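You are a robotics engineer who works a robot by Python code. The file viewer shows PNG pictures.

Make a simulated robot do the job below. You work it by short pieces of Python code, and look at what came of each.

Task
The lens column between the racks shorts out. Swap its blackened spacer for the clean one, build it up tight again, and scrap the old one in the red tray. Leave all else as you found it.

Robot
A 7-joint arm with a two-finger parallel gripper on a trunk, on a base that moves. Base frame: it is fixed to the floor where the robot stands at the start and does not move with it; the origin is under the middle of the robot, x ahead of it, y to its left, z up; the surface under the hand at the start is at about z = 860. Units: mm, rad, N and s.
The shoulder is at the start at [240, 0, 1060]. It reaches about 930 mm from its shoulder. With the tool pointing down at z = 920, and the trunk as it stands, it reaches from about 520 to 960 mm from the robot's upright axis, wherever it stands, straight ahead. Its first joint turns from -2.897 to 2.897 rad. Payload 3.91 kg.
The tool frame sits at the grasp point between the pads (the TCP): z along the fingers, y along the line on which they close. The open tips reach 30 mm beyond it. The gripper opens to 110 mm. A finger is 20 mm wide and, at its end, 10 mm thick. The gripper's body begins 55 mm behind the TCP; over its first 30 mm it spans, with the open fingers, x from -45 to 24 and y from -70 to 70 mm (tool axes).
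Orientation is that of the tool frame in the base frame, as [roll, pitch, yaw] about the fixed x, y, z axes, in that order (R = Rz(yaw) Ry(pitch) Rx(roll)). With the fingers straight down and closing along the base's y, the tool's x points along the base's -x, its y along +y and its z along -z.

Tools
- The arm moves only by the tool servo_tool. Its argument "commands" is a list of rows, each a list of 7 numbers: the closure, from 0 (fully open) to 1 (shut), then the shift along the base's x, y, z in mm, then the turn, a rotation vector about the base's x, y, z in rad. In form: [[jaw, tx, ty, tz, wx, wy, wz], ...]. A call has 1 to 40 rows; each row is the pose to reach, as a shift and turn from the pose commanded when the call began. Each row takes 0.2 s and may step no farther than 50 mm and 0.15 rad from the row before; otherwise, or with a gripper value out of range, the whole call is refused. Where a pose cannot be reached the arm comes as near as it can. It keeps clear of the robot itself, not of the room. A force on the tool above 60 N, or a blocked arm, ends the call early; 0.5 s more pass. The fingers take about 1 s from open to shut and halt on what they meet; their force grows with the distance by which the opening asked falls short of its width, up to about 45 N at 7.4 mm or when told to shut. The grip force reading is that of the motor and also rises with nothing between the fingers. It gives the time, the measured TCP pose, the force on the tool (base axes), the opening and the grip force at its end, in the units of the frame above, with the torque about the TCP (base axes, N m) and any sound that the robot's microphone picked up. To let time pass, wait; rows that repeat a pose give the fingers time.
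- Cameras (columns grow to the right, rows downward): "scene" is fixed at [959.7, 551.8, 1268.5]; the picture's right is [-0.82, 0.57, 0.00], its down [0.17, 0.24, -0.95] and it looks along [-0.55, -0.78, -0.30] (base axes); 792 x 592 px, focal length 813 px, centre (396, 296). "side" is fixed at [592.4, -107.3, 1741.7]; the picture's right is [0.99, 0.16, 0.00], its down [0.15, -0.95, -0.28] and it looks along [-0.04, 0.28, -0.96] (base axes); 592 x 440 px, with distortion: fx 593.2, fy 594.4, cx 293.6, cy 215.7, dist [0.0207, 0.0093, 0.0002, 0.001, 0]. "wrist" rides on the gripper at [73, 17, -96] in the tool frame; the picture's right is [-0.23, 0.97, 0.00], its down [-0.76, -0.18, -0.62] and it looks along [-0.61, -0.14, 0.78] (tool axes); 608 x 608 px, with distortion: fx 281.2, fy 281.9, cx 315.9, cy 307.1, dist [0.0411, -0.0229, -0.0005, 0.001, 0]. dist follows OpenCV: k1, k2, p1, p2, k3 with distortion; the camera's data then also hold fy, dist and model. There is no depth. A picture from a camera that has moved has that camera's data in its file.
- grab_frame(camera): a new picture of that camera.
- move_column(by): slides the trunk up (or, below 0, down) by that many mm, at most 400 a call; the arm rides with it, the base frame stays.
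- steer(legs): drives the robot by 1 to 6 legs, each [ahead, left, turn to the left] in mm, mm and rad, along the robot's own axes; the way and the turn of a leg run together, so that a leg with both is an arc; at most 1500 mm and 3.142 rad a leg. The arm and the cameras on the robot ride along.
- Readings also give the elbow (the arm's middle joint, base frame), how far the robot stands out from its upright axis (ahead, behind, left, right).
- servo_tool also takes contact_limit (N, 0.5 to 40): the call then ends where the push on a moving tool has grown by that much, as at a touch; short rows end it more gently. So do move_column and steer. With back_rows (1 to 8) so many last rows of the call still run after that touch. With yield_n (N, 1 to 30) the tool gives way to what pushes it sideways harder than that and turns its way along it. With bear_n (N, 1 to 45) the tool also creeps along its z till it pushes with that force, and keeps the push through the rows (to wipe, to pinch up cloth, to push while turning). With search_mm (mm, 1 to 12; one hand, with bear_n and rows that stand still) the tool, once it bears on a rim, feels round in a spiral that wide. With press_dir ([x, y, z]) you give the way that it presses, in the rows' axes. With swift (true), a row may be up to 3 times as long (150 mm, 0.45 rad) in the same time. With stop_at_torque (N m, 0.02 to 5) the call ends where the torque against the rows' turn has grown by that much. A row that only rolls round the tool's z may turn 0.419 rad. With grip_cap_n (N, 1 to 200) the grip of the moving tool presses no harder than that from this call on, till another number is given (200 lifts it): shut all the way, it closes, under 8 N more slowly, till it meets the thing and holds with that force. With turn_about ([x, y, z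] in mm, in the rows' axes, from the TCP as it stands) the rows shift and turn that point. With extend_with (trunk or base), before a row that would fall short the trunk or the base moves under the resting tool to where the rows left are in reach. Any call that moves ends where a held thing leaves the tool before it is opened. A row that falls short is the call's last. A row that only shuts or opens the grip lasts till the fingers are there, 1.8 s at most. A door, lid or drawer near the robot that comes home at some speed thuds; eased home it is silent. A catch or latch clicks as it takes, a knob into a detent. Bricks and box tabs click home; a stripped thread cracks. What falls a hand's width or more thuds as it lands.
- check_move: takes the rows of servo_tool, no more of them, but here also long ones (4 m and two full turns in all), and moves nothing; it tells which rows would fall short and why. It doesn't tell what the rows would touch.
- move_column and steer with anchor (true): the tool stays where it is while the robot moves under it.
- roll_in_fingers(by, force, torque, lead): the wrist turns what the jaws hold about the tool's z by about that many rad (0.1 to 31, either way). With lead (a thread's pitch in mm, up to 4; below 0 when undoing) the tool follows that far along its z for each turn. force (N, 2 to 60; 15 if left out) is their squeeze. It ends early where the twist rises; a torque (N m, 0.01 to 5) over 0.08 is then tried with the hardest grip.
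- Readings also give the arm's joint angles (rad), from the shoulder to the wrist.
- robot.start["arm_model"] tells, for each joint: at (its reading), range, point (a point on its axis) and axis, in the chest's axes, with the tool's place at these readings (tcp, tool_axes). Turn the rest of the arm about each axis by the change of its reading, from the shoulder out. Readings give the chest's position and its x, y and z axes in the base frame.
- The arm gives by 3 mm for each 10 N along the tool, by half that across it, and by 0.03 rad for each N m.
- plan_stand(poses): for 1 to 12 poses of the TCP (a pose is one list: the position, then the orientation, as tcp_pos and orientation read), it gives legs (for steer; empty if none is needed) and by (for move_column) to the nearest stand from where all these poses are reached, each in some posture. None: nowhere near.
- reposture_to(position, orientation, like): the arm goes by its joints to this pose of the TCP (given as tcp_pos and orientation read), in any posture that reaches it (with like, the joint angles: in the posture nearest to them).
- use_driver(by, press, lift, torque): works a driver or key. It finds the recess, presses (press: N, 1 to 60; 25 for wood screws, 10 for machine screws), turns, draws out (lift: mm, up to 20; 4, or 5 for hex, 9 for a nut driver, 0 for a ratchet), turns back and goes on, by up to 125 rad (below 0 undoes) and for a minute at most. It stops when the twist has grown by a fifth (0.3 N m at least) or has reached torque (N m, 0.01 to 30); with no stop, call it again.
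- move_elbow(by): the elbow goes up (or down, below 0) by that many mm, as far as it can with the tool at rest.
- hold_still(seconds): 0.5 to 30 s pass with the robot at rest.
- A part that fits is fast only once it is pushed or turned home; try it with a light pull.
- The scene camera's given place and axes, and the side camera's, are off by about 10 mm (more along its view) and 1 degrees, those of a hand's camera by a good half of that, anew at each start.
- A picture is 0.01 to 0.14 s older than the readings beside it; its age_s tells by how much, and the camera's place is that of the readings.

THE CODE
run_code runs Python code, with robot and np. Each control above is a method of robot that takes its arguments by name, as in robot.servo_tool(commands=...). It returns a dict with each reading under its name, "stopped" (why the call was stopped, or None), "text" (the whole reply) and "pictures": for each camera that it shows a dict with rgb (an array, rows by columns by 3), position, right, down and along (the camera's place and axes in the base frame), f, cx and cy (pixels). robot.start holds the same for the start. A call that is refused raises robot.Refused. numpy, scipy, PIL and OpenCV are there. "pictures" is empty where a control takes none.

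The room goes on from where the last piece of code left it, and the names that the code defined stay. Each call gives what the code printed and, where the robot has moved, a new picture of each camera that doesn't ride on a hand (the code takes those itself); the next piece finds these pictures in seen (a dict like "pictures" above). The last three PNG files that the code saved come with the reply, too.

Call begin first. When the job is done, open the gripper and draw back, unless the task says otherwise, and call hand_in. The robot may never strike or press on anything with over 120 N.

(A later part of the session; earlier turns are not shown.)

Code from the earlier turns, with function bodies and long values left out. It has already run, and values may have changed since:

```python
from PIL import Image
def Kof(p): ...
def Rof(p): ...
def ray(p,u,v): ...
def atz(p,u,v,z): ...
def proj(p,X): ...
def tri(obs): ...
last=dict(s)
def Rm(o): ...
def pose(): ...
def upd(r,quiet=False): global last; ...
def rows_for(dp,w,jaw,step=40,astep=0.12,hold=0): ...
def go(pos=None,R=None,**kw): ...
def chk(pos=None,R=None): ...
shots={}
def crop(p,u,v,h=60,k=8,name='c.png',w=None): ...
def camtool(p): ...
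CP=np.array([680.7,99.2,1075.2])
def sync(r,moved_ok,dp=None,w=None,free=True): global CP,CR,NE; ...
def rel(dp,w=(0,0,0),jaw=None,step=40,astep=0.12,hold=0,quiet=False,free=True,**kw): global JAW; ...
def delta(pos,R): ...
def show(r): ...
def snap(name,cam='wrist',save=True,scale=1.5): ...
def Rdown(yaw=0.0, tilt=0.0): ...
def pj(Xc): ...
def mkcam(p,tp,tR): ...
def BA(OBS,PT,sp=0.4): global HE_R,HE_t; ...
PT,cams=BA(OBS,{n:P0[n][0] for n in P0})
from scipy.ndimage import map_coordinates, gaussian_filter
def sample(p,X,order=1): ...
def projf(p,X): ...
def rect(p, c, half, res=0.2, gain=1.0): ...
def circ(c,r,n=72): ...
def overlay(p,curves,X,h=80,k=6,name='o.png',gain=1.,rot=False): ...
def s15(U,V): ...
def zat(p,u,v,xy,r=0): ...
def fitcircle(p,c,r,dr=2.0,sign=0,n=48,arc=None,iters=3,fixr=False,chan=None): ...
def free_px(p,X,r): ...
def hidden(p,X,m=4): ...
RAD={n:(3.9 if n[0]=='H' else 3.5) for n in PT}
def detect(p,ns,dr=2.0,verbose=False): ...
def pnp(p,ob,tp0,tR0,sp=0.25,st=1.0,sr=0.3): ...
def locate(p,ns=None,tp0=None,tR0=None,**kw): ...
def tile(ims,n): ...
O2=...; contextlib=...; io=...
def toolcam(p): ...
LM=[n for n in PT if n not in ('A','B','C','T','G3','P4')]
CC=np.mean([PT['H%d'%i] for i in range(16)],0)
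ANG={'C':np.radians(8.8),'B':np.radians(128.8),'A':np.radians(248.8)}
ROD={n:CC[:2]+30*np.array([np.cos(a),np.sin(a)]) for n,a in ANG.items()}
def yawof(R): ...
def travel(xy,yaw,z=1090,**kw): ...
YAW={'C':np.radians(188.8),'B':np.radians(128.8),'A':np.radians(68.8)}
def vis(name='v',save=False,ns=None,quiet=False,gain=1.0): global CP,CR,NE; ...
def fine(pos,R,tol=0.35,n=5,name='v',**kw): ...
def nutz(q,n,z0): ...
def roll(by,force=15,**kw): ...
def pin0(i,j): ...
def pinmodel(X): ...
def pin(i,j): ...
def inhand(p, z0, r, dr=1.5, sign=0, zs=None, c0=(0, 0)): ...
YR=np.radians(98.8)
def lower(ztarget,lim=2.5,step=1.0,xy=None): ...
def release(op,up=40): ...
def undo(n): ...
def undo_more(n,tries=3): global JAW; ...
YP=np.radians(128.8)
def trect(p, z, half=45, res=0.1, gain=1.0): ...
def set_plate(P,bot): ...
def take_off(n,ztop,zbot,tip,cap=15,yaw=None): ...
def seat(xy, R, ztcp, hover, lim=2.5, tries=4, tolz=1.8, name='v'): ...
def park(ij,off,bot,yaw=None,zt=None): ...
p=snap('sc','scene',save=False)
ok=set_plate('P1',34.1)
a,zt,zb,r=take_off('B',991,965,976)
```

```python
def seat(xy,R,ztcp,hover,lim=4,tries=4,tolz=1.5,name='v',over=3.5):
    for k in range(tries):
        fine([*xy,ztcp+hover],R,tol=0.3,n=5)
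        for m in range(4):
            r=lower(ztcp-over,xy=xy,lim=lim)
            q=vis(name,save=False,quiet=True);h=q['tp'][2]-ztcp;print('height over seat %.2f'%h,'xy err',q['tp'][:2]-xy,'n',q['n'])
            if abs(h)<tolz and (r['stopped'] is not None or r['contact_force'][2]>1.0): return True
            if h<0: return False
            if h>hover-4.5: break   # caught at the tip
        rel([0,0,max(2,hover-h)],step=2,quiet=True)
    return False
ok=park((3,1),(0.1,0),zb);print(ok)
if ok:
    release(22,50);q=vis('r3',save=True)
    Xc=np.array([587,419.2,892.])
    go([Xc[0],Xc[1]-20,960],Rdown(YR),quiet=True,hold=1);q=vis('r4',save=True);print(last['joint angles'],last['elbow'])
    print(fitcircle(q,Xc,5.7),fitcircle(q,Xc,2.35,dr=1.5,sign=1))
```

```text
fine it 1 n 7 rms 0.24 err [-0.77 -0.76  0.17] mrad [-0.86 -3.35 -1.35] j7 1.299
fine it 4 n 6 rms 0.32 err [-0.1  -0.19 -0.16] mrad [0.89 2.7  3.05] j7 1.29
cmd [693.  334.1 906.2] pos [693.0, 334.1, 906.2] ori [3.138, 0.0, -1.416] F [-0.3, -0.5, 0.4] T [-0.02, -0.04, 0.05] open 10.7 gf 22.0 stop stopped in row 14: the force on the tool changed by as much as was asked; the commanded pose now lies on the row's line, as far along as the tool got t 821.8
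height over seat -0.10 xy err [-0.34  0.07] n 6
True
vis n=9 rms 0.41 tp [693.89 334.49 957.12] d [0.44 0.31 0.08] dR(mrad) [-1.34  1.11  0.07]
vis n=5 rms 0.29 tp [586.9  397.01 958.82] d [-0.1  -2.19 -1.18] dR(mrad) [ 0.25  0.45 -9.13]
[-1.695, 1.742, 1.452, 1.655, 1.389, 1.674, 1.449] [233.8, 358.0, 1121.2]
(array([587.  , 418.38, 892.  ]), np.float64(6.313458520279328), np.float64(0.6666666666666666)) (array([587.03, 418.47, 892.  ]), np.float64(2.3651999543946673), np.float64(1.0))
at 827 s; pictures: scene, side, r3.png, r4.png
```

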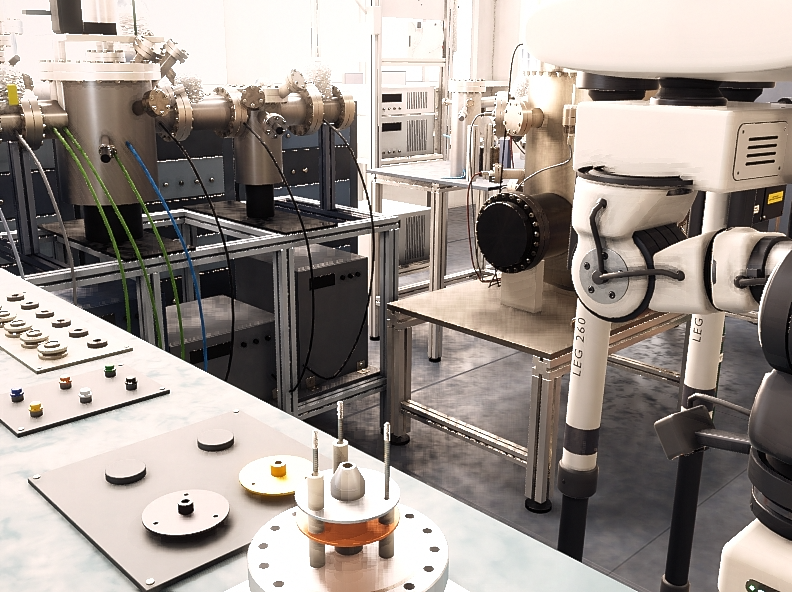

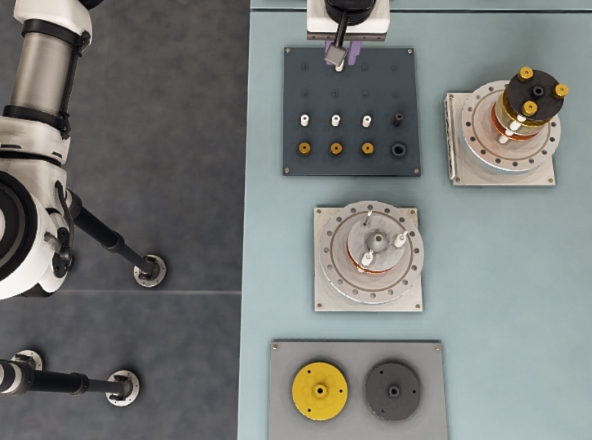

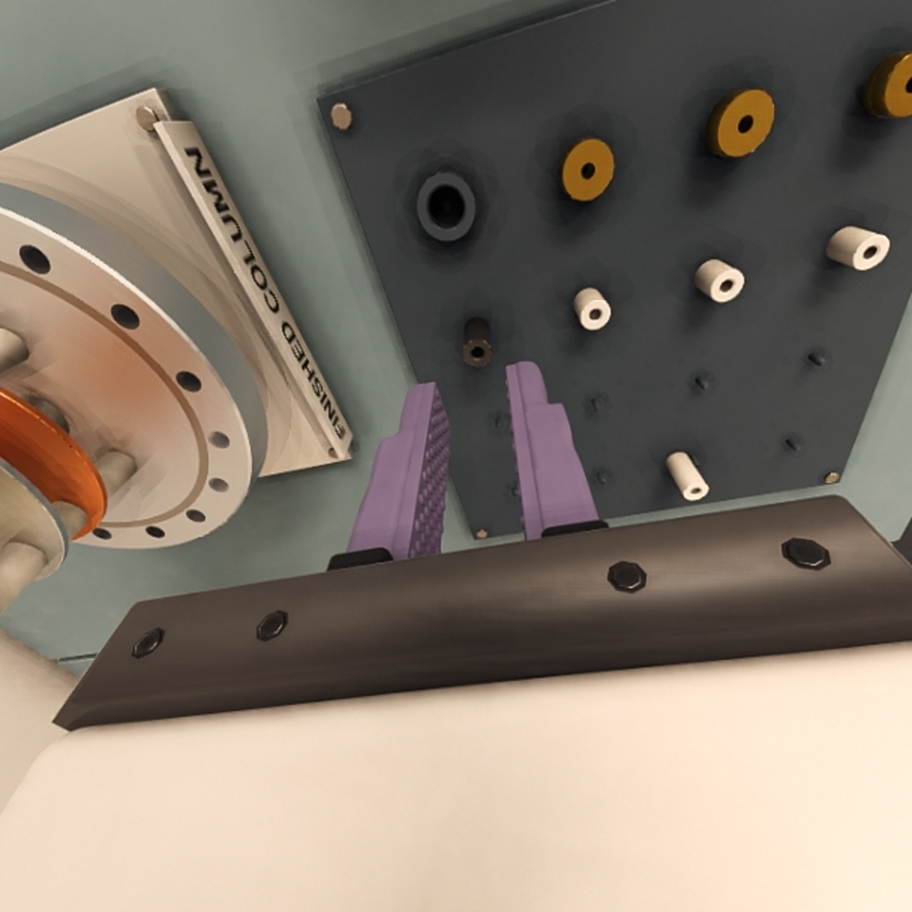

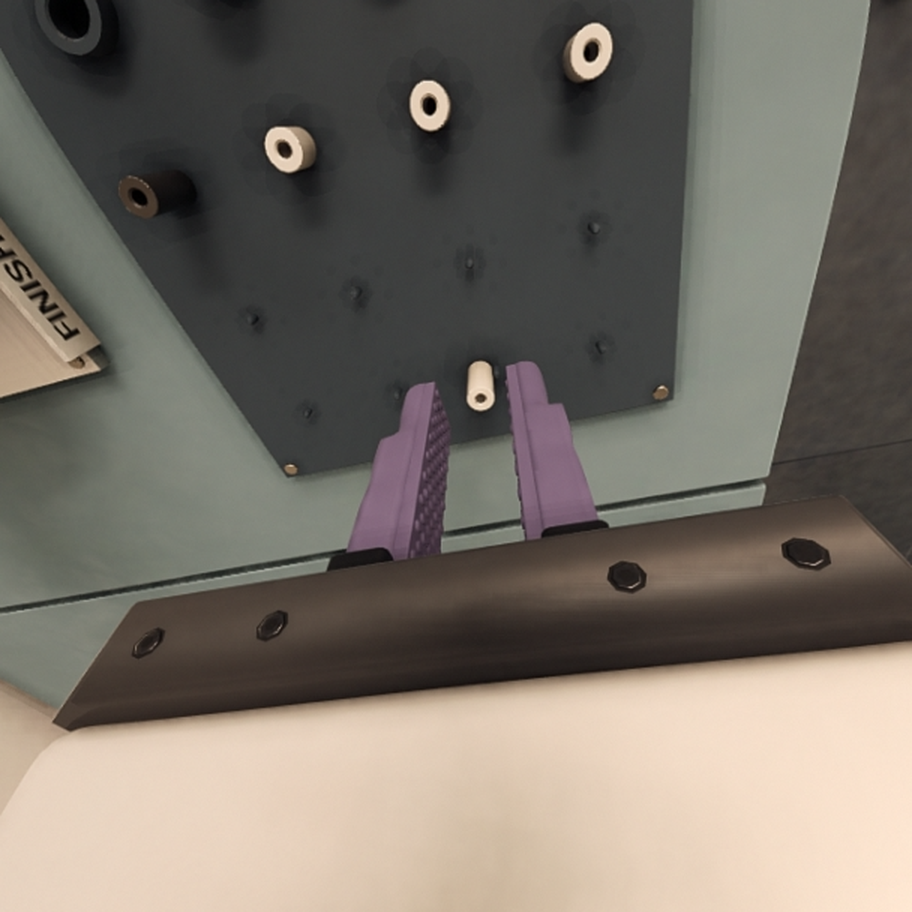

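```python
PT['HC']=np.array([587,418.8,892.]);RAD['HC']=2.35
PT['HK']=np.r_[pin(3,1)[:2],892.];RAD['HK']=2.35
def rebundle(extra):
    global O2
    for it in range(2):
        for k,ns in extra.items():
            O2[k]=detect(cams[k],ns,dr=2.0)
        cnt={n:sum(n in v for v in O2.values()) for n in PT}
        O3={k:{n:x for n,x in v.items() if cnt[n]>=2} for k,v in O2.items()}
        b=io.StringIO()
        with contextlib.redirect_stdout(b): PTn,camsn=BA(O3,PT,sp=0.25)
        PT.update(PTn);cams.update(camsn)
    L=b.getvalue().split('\n');print(L[0]);print('\n'.join(l for l in L[1:] if l.split(' ')[0] in extra))
    return cnt
base=[n for n in LM if n[:2] not in('HN','HS')]
HN=['HN0','HN1','HN2'];HS=['HS0','HS1','HS2']
for k in ['c1','c2','c3','f1','f2','f3','f4','f5','f6']: O2[k].update(detect(cams[k],['HC']))
cnt=rebundle({'r1':base+HN,'v2':base+HN,'r2':base+HN+HS,'r3':base+HN+HS+['HC','HK'],'r4':base+HN+HS+['HC','HK'],'sC':base+HN+['HC'],'sA':base+HN})
for n in HN+HS+['HC','HK','K','D1','D2','D3','D4']: print(n,PT[n],cnt[n])
print(np.mean([PT['H%d'%i] for i in range(16)],0),CC)
```

```text
HE [ 72.11  17.   -98.3 ] [ 0.09 -0.38  0.12] sd [0.25 0.24 1.27 0.06 0.1  0.1 ]
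r1 7 dv [-0.61  0.71 -1.14  0.11 -0.04  0.32] rms 0.19 max 0.64 vs cmd [-0.16  0.61 -0.74]
v2 5 dv [-0.65  0.23  0.21 -0.02 -0.11  0.11] rms 0.08 max 0.14 vs cmd [ 0.57  0.32 -0.87]
r2 8 dv [ 0.22 -0.46  0.74 -0.13  0.06  0.09] rms 0.06 max 0.11 vs cmd [-0.47  0.35 -0.07]
r3 11 dv [ 0.56 -1.18 -0.59  0.01  0.07 -0.05] rms 0.16 max 0.42 vs cmd [ 0.91  0.54 -0.23]
r4 7 dv [ 0.07 -0.15 -0.46 -0.05 -0.11  0.01] rms 0.07 max 0.14 vs cmd [ 0.27 -1.45 -1.46]
sC 21 dv [0.04 0.29 0.98 0.09 0.17 0.08] rms 0.11 max 0.38 vs cmd [ 0.2  -0.27  0.21]
sA 18 dv [-0.22 -0.34  0.25  0.03 -0.13 -0.15] rms 0.11 max 0.33 vs cmd [ 0.   -0.74  0.32]
HN0 [552.8  262.04 880.33] 5
HN1 [602.75 269.32 880.35] 6
HN2 [651.89 277.45 880.37] 6
HS0 [545.53 311.59 881.61] 3
HS1 [595.2  319.32 881.6 ] 3
HS2 [644.77 325.86 881.77] 3
HC [587.21 419.1  891.82] 12
HK [693.67 333.73 891.76] 2
K [701.36 284.64 874.76] 21
D1 [734.15 256.32 868.02] 19
D2 [530.71 224.94 868.1 ] 19
D3 [497.79 438.1  868.21] 5
D4 [700.87 469.21 868.52] 6
[673.8  103.53 918.15] [673.78 103.49 918.18]
at 827 s; pictures: none, as the robot has not moved
```

```python
LM+=['HC','HK']
def spacer_off(p,zt,zb,ro=5.75):
    q=toolcam(p);out=[]
    for z,sg in[(zb,1),(zt,-1)]:
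        xs=np.arange(-2.5,2.5,0.05);a=np.linspace(-0.6,0.6,15)
        X=np.stack(np.broadcast_arrays(xs[:,None]+sg*ro*np.cos(a)[None],ro*np.sin(a)[None],z),-1)
        I=gaussian_filter(sample(q,X),[4,0,0],mode='nearest');g=np.linalg.norm(np.gradient(I,axis=0),axis=-1).mean(1)
        out.append(xs[g.argmax()])
    return out
def pick(name,tip,op=21,cap=15,R=None,zbot=866.0,ztop=None):
    R=Rdown(YR) if R is None else R;X=PT[name];ztop=X[2] if ztop is None else ztop
    if np.linalg.norm(CP[:2]-X[:2])>40: travel(X[:2],yawof(R),z=1090,jaw=1-op/110)
    fine([*X[:2],ztop+45],R,n=2,tol=0.5,jaw=1-op/110)
    r=go([*X[:2],tip+30.5],R,step=3,contact_limit=4,quiet=True);assert r['stopped'] is None
    q=fine([*X[:2],tip+30],R,n=4,tol=0.3)
    LM.remove(name)
    r=rel([0,0,0],jaw=1,hold=3,grip_cap_n=cap,free=False)
    q=vis('v',gain=0.5);zt=q['tp'][2]-ztop;zb=q['tp'][2]-zbot
    r=rel([0,0,14],step=1.5,contact_limit=6,free=False,quiet=True)
    r=rel([0,0,30],step=10,hold=1)
    return zt,zb
zt,zb=pick('HC',878,zbot=865.8)
p=snap('v');print(zt,zb,spacer_off(p,zt,zb),inhand(p,zt,2.35,dr=1.2,sign=1))
overlay(toolcam(p),[circ([0,0,zt],2.35,16),circ([0,0,zt],5.75,24),circ([0,0,zb],5.75,24)],[0,0,25],h=35,k=12)
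```

```text
fine it 1 n 5 rms 0.37 err [-0.13 -0.03 -0.06] mrad [1.46 1.41 0.47] j7 1.491
fine it 3 n 4 rms 0.12 err [-0.2   0.39 -0.43] mrad [ 0.23 -0.21 -0.83] j7 1.487
cmd [587.11 419.29 907.79] pos [585.8, 418.9, 907.2] ori [3.141, 0.001, -1.418] F [-0.4, 0.0, 0.1] T [0.02, 0.01, -0.01] open 10.7 gf 21.9 stop None t 835.5
vis n=3 rms 0.12 tp [586.96 419.51 907.51] d [-0.15  0.22 -0.27] dR(mrad) [-0.39 -0.33 -0.31]
cmd [587.04 419.4  951.65] pos [587.0, 419.6, 951.5] ori [3.141, 0.001, -1.42] F [0.1, -0.3, -0.5] T [0.02, 0.02, 0.01] open 10.7 gf 22.1 stop None t 838.8
15.695555389155402 41.71394812542542 [np.float64(0.24999999999999023), np.float64(-0.10000000000000853)] (array([ 0.49,  0.02, 15.7 ]), np.float64(2.30899982026827), np.float64(1.0))
at 839 s; pictures: scene, side, v.png, o.png
```

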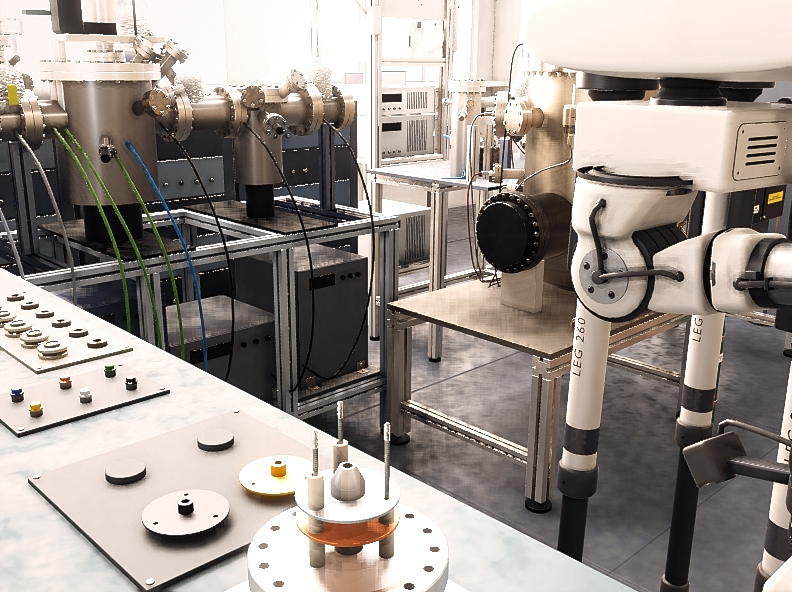

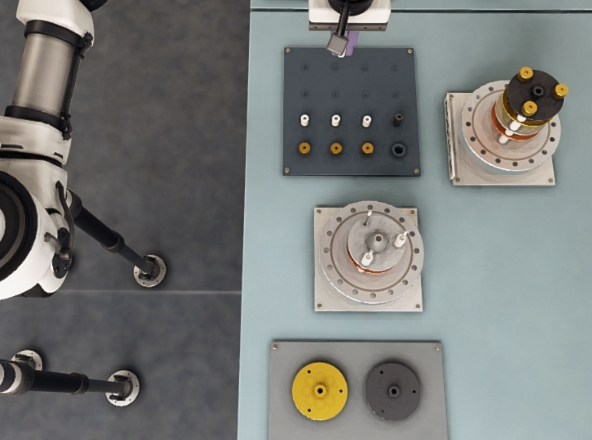

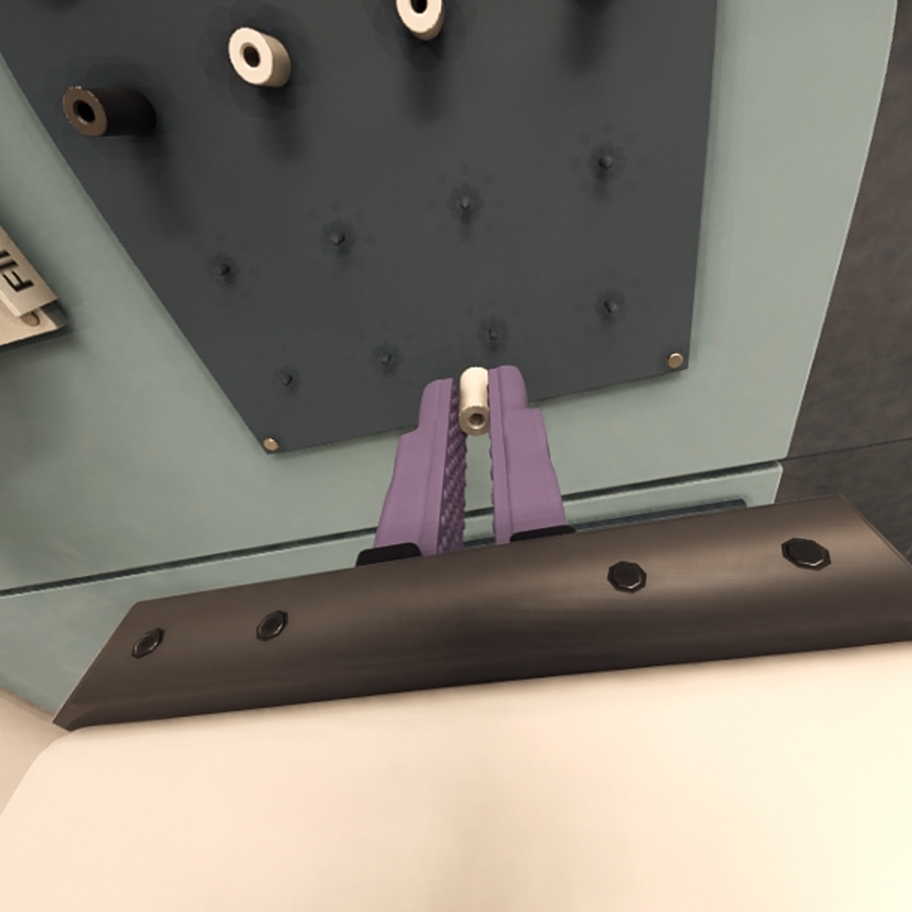

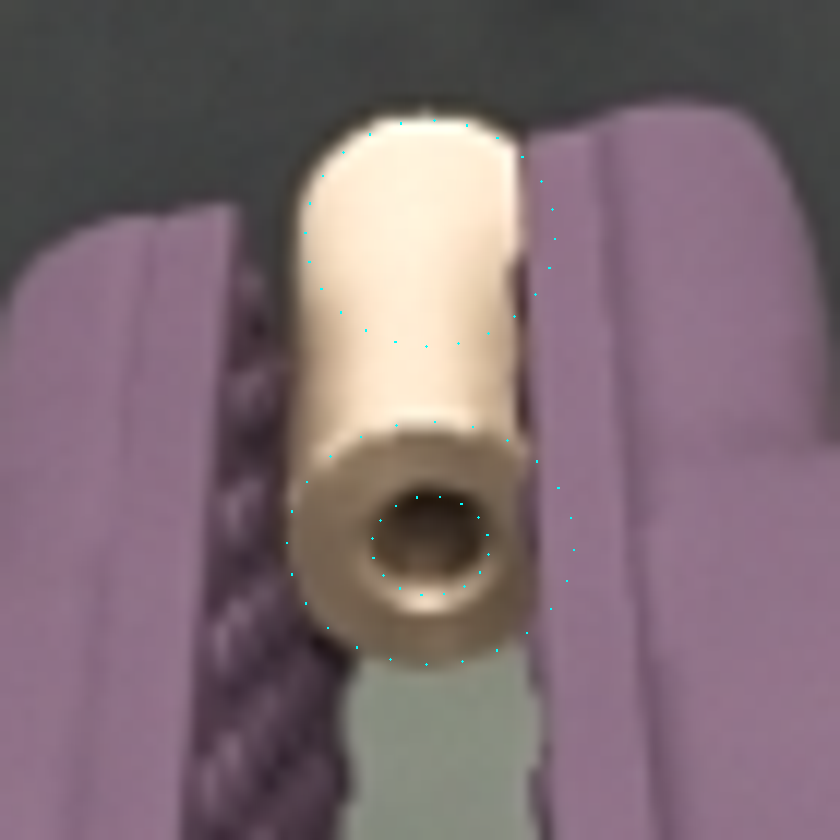

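```python
def thread(xy,R,zb,zseat,lim=5,name='v'):
    # held part's bottom is zb below the TCP; seat it at height zseat over the rod tips (1025)
    xy=np.array(xy,float);zs=zseat+zb
    for k in range(4):
        fine([*xy,1025+2.5+zb],R,tol=0.3,n=6)
        r=lower(1025-6+zb,xy=xy,lim=lim,step=0.7)
        q=vis(name,quiet=True,gain=0.5);print('entry: bottom',q['tp'][2]-zb,'xy err',q['tp'][:2]-xy,'F',r['contact_force'])
        if q['tp'][2]-zb<1021.5: break
        rel([0,0,4],step=2,quiet=True)
    else: return False
    for m in range(10):
        zt_=max(zs-3,CP[2]-20)
        r=lower(zt_,xy=xy,lim=lim,step=1.0)
        q=vis(name,quiet=True,gain=0.5 if r['stopped'] is None else 1);h=q['tp'][2]-zs;print('over seat %.2f'%h,'xy err',q['tp'][:2]-xy,'n',q['n'],'F',r['contact_force'])
        if abs(h)<1.5 and (r['stopped'] is not None or r['contact_force'][2]>1.5): return True
        if h<-1.5: return False
    return False
R=Rdown(YAW['B']);xy=ROD['B']-(R@[0.1,0,0])[:2]
travel(xy,YAW['B'],z=1090)
ok=thread(xy,R,zb,965);print(ok)
p=snap('sc','scene',save=False);crop(p,360,470,h=65,w=65,k=7,name='c.png');snap('v')
```

```text
fine it 5 n 13 rms 0.12 err [ 0.17  0.36 -0.03] mrad [-2.38 -5.23  5.49] j7 0.258
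cmd [ 654.92  126.94 1060.71] pos [655.5, 127.4, 1060.2] ori [-3.139, -0.006, -0.887] F [0.0, 0.5, 0.4] T [0.0, 0.01, -0.03] open 10.7 gf 21.4 stop None t 848.5
entry: bottom 1019.4087869429833 xy err [0.16 0.37] F [0.0, 0.5, 0.4]
cmd [ 654.92  126.94 1040.92] pos [654.4, 125.0, 1039.5] ori [-3.138, -0.006, -0.887] F [-0.2, -0.8, 0.6] T [0.0, 0.01, 0.0] open 10.7 gf 22.2 stop None t 853.0
over seat 33.57 xy err [-0.32 -0.27] n 9 F [-0.2, -0.8, 0.6]
cmd [ 654.92  126.94 1020.6 ] pos [655.7, 126.8, 1021.4] ori [-3.139, -0.004, -0.887] F [-2.1, 0.2, 0.2] T [0.0, 0.09, 0.01] open 10.7 gf 21.5 stop None t 857.3
over seat 14.42 xy err [0.13 0.06] n 8 F [-2.1, 0.2, 0.2]
cmd [ 655.7  127.1 1006.1] pos [655.7, 127.1, 1006.1] ori [-3.141, -0.004, -0.887] F [-0.2, 1.2, -0.3] T [0.01, 0.04, -0.01] open 10.7 gf 21.3 stop stopped in row 16: the force on the tool changed by as much as was asked; the commanded pose now lies on the row's line, as far along as the tool got t 861.1
over seat -0.34 xy err [0.13 0.12] n 8 F [-0.2, 1.2, -0.3]
True
at 861 s; pictures: scene, side, c.png, v.png
```

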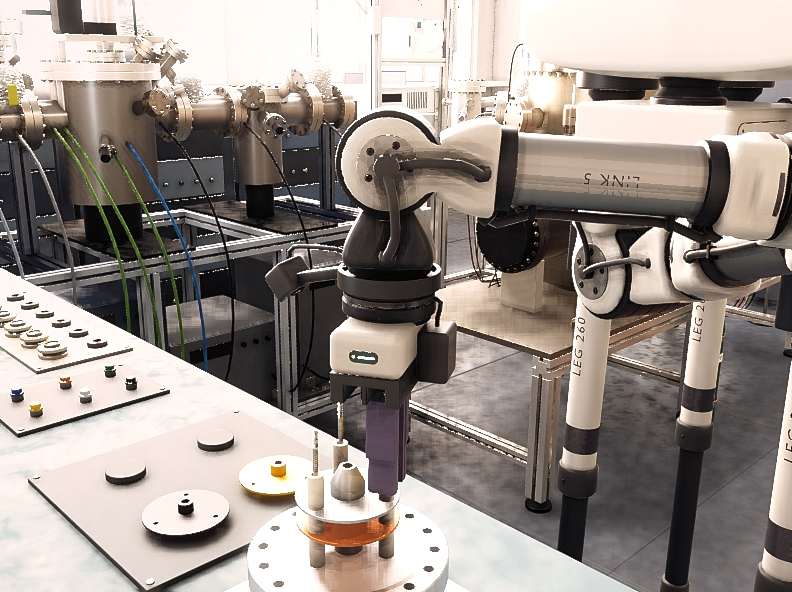

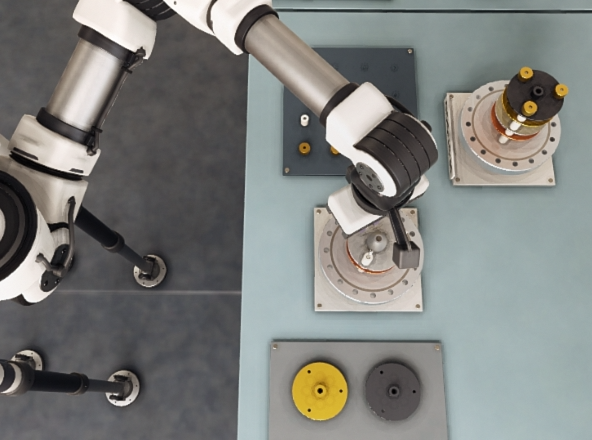

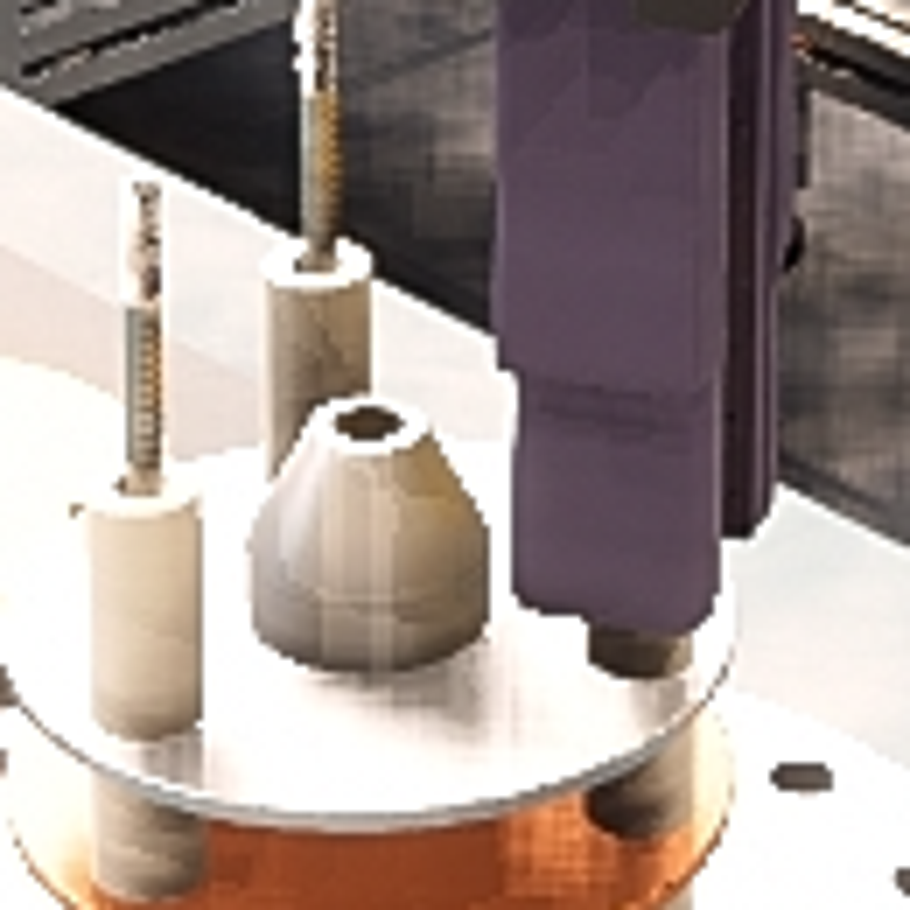

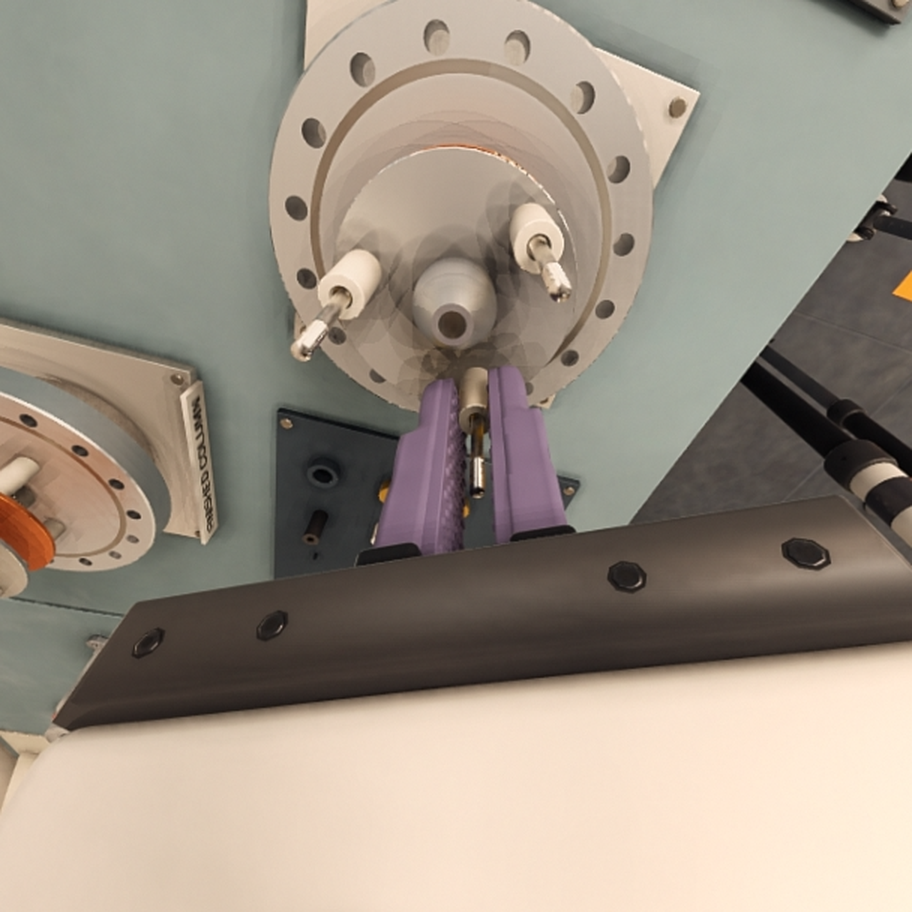

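```python
release(21,70)
p=snap('sc','scene',save=False);crop(p,350,470,h=65,w=65,k=7,name='c.png')
travel([630,-97],YP,z=1090,jaw=1-25/110)
go([630,-97,965],Rdown(YP),quiet=True,hold=1);q=vis('gp4',save=True)
def plate_holes(q,c,z,yaw=None):
    out=[]
    for n in 'CBA':
        X=np.r_[np.array(c[:2])+30*np.array([np.cos(ANG[n]),np.sin(ANG[n])]),z]
        f=fitcircle(q,X,2.4,dr=2.2,sign=1);out.append(f)
    return out
for k in['gp3','gp4']:
    for nm,c in[('G',[630.5,-97]),('B',[732,-83])]:
        H=plate_holes(cams[k],c,875.8);print(k,nm,[(h[0][:2],round(h[1],2),round(h[2],2)) if h else None for h in H])
        if k=='gp4':
            for i,h in enumerate(H): PT['H%sp%d'%(nm,i)]=h[0];RAD['H%sp%d'%(nm,i)]=2.4
def platepose(nm):
    P=np.array([PT['H%sp%d'%(nm,i)][:2] for i in range(3)]);c=P.mean(0)
    d=[(np.arctan2(*(P[i]-c)[::-1])-ANG[n]+np.pi)%(2*np.pi)-np.pi for i,n in enumerate('CBA')]
    return c,np.mean(d),np.linalg.norm(P-c,axis=1)
print(platepose('G'),platepose('B'))
```

```text
vis n=6 rms 0.10 tp [628.81 -96.49 963.97] d [-1.19  0.51 -1.03] dR(mrad) [-1.67  0.87 -1.6 ]
gp3 G [(array([660.17, -94.26]), np.float64(2.22), np.float64(1.0)), (array([611.44, -75.43]), np.float64(2.11), np.float64(1.0)), (array([ 619.43, -127.1 ]), np.float64(2.25), np.float64(1.0))]
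gp3 B [(array([762.68, -78.35]), np.float64(2.31), np.float64(1.0)), (array([714.04, -59.48]), np.float64(2.25), np.float64(1.0)), (array([ 722.07, -111.11]), np.float64(2.28), np.float64(1.0))]
gp4 G [(array([660.04, -94.24]), np.float64(2.26), np.float64(1.0)), (array([611.57, -75.62]), np.float64(2.11), np.float64(0.98)), (array([ 619.56, -126.95]), np.float64(2.26), np.float64(1.0))]
gp4 B [(array([762.48, -78.44]), np.float64(2.27), np.float64(1.0)), (array([713.93, -59.61]), np.float64(2.23), np.float64(1.0)), (array([ 721.81, -111.13]), np.float64(2.31), np.float64(1.0))]
(array([630.39, -98.93]), np.float64(0.002146187148680312), array([30.02, 29.96, 30.03])) (array([732.74, -83.06]), np.float64(-0.0007774650997277218), array([30.09, 30.06, 30.13]))
at 870 s; pictures: scene, side, c.png, gp4.png
```

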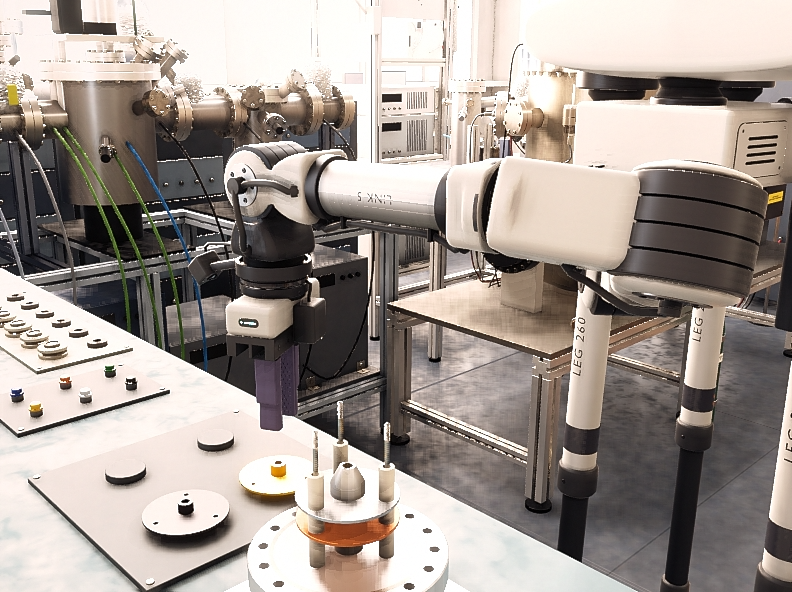

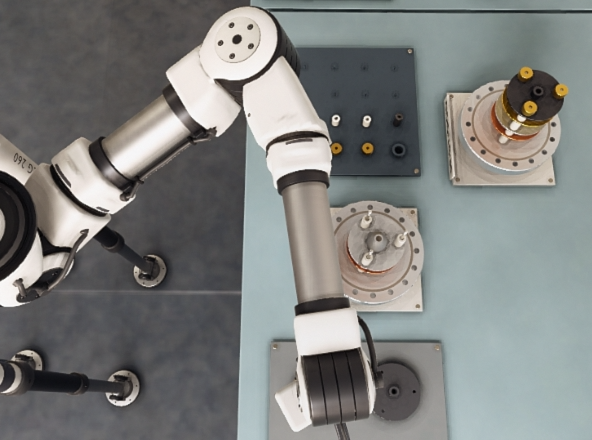

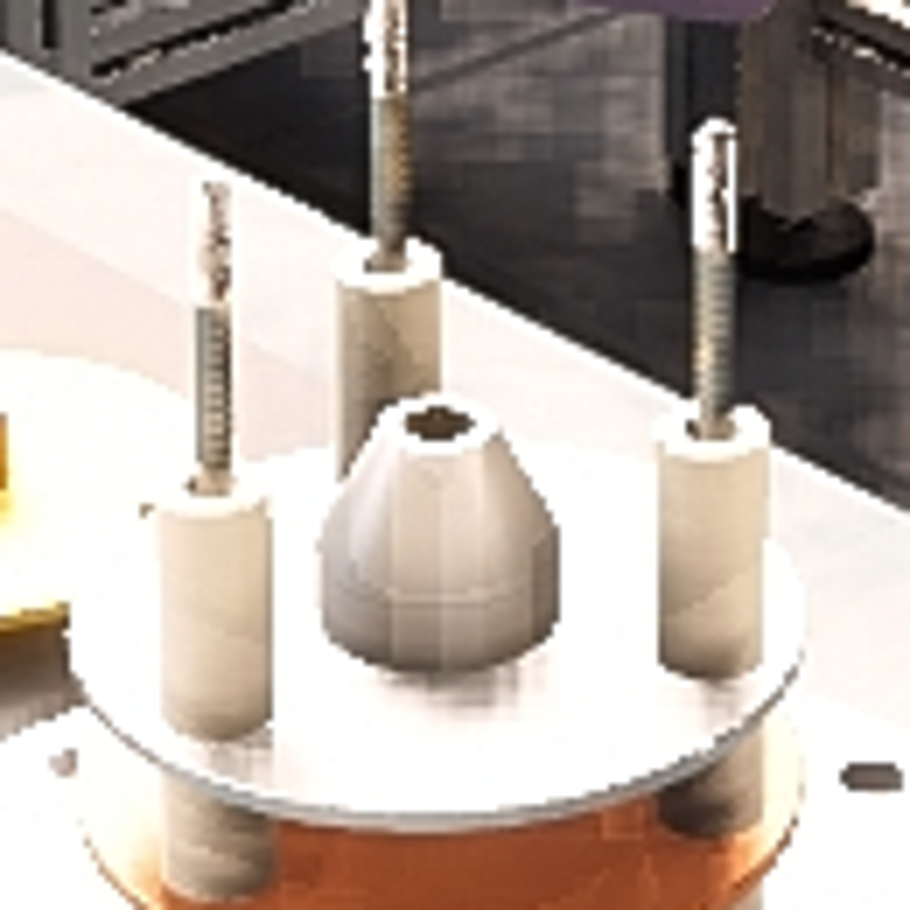

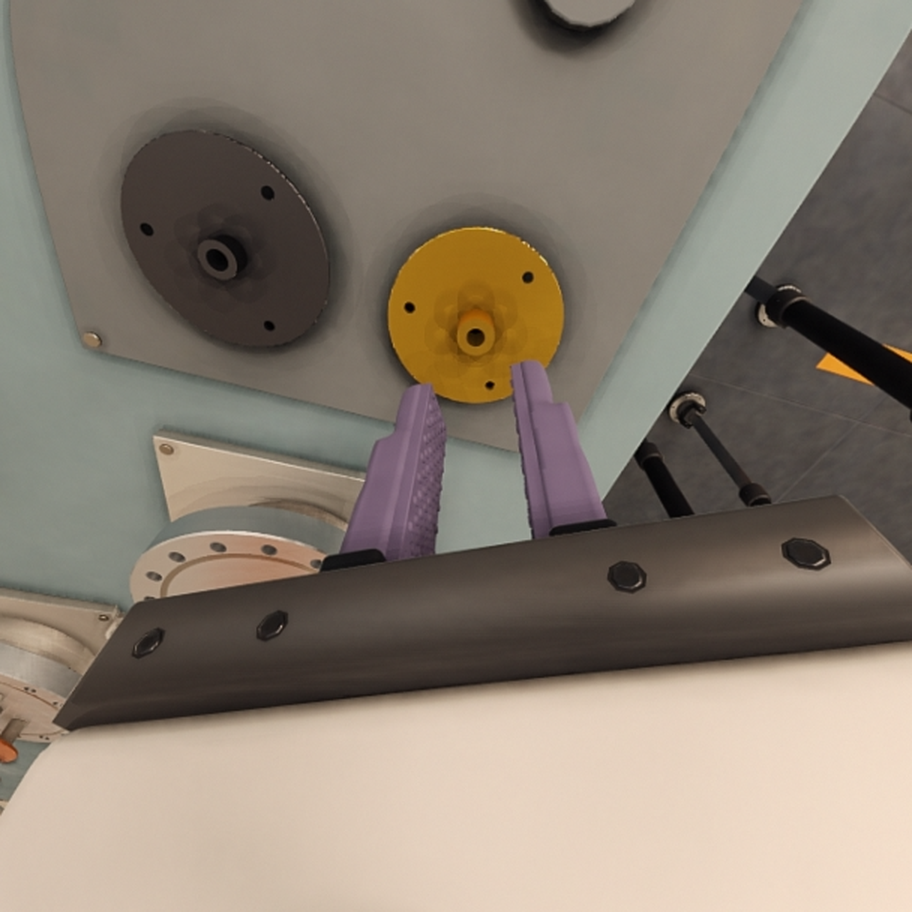

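```python
GH=['HGp%d'%i for i in range(3)];BH=['HBp%d'%i for i in range(3)]
for n in GH+BH: RAD[n]=2.25
LM+=GH+BH
def holes_in_hand(p,z):
    H=[inhand(p,z,2.3,dr=1.8,sign=1,c0=c) for c in[(15,-26),(15,26),(-30,0)]]
    return H
def pick_plate(nm,names):
    c,dy,_=platepose(nm);R=Rdown(YP+dy)
    if np.linalg.norm(CP[:2]-c)>40: travel(c,YP,z=1090,jaw=1-25/110)
    fine([*c,935],R,n=2,tol=0.5,jaw=1-25/110)
    r=go([*c,908.7],R,step=3,contact_limit=4,quiet=True);assert r['stopped'] is None
    q=fine([*c,908],R,n=5,tol=0.3)
    r=rel([0,0,0],jaw=1,hold=3,grip_cap_n=25,free=False)
    for n in names: LM.remove(n)
    z=q['tp'][2]-875.8
    r=rel([0,0,12],step=2,free=False,quiet=True);r=rel([0,0,20],step=10,hold=1)
    p=snap('pl');H=holes_in_hand(p,z);print(z,H)
    return z,H
z,H=pick_plate('G',GH)
print('ref',holes_in_hand(shots['gp1'],32.1))
Image.fromarray(trect(shots['pl'],z,gain=1.2)).save('r.png')
```

```text
fine it 1 n 8 rms 0.18 err [-0.05 -0.46  0.07] mrad [-3.66 -2.22  3.93] j7 -0.396
fine it 2 n 7 rms 0.09 err [0.15 0.25 0.2 ] mrad [ 2.28  3.35 -3.06] j7 -0.398
cmd [630.46 -98.81 908.1 ] pos [630.1, -99.3, 908.9] ori [-3.14, -0.004, -0.888] F [-0.3, -0.1, -0.2] T [0.0, -0.01, -0.04] open 15.0 gf 26.5 stop None t 876.6
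cmd [630.46 -98.81 940.1 ] pos [629.1, -98.4, 940.5] ori [-3.14, -0.003, -0.888] F [0.1, 0.3, -2.0] T [0.0, -0.03, -0.01] open 15.0 gf 27.0 stop None t 879.0
32.40346452825702 [(array([ 14.97, -26.23,  32.4 ]), np.float64(2.2710726348584687), np.float64(1.0)), (array([15.1 , 25.89, 32.4 ]), np.float64(2.342844981052008), np.float64(1.0)), (array([-30.24,  -0.07,  32.4 ]), np.float64(2.2137561126003376), np.float64(0.75))]
ref [(array([ 15.76, -26.29,  32.1 ]), np.float64(2.4220151882859207), np.float64(0.7083333333333334)), (array([15.8 , 25.98, 32.1 ]), np.float64(2.3462664045873036), np.float64(0.7708333333333334)), (array([-29.83,  -0.18,  32.1 ]), np.float64(2.279864247230911), np.float64(0.9791666666666666))]
at 879 s; pictures: scene, side, pl.png, r.png
```

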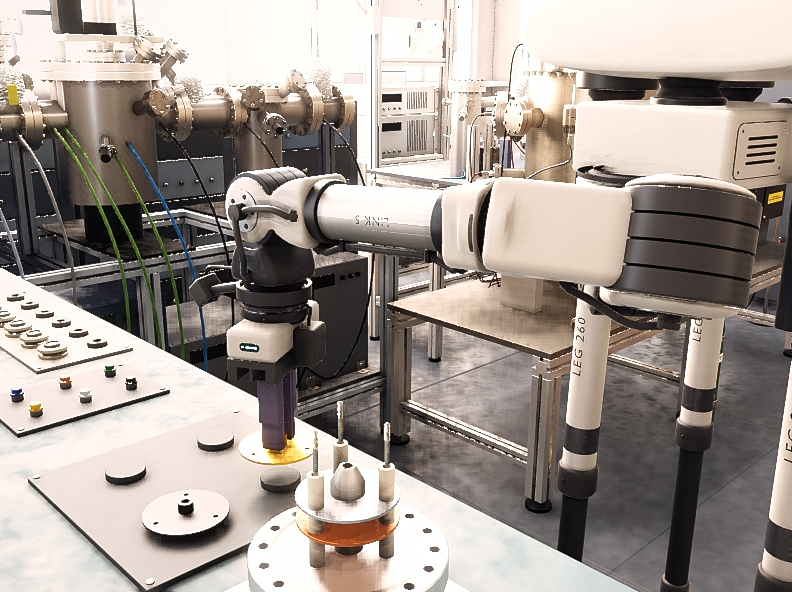

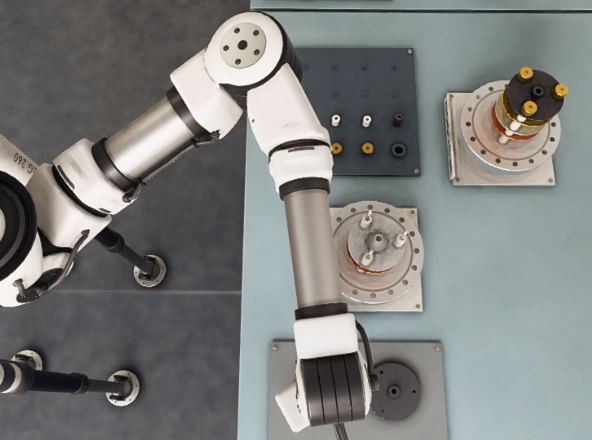

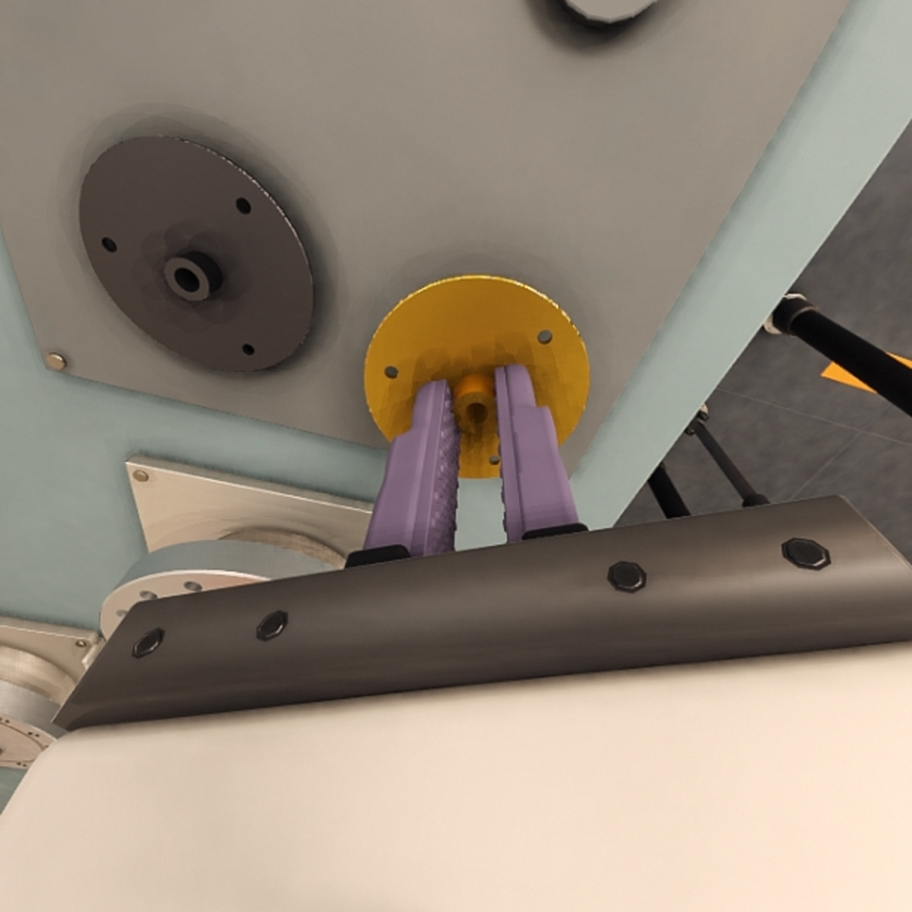

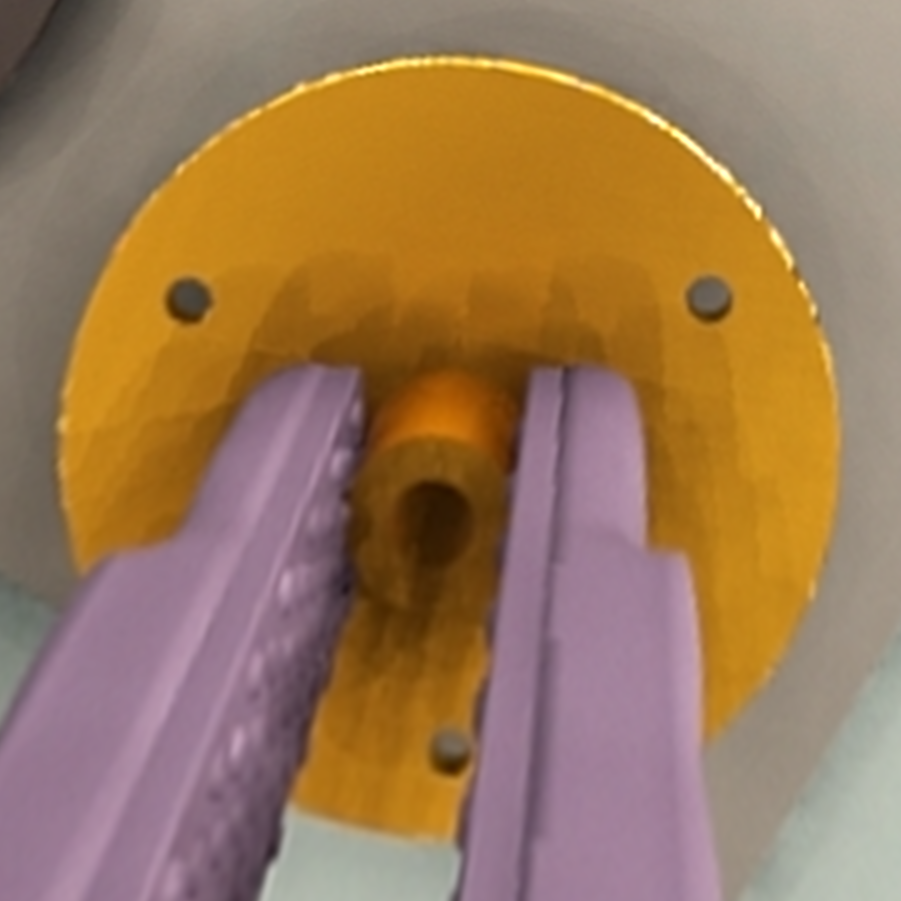

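```python
def plate_target(H):
    P=np.array([h[0][:2] for h in H]);c=P.mean(0)
    a=-(P[1,0]-P[0,0])/(P[1,1]-P[0,1])   # turn of the plate about tool z
    R=Rdown(YP+a);return CC[:2]-(R@[c[0],c[1],0])[:2],R,a,c
xy,R,a,c=plate_target(H);print(xy,a,c)
travel(xy,YP,z=1090)
ok=thread(xy,R,z+2,991,lim=5);print(ok)
p=snap('sc','scene',save=False);crop(p,350,470,h=65,w=65,k=7,name='c.png');snap('v')
```

```text
[673.71 103.36] -0.0025888280074087477 [-0.06 -0.13]
fine it 4 n 16 rms 0.24 err [-0.16 -0.11 -0.09] mrad [-2.85 -0.25 -0.22] j7 0.176
cmd [ 673.71  103.36 1053.4 ] pos [673.8, 102.9, 1051.7] ori [-3.14, -0.001, -0.896] F [-0.4, 0.6, -1.7] T [0.03, -0.01, -0.01] open 15.0 gf 26.3 stop None t 887.9
entry: bottom 1018.6575734843132 xy err [ 0.62 -0.11] F [-0.4, 0.6, -1.7]
cmd [ 673.71  103.36 1033.23] pos [673.6, 104.7, 1032.5] ori [-3.14, -0.001, -0.896] F [0.1, 0.2, -0.3] T [0.02, 0.02, 0.0] open 15.0 gf 26.4 stop None t 892.2
over seat 8.03 xy err [-0.08  0.35] n 15 F [0.1, 0.2, -0.3]
cmd [ 673.5  103.8 1025. ] pos [673.5, 103.8, 1025.0] ori [-3.14, -0.001, -0.896] F [0.0, -0.7, 0.8] T [-0.02, 0.0, -0.02] open 15.0 gf 25.9 stop stopped in row 11: the force on the tool changed by as much as was asked; the commanded pose now lies on the row's line, as far along as the tool got t 894.9
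over seat 0.28 xy err [-0.05 -0.18] n 14 F [0.0, -0.7, 0.8]
True
at 895 s; pictures: scene, side, c.png, v.png
```

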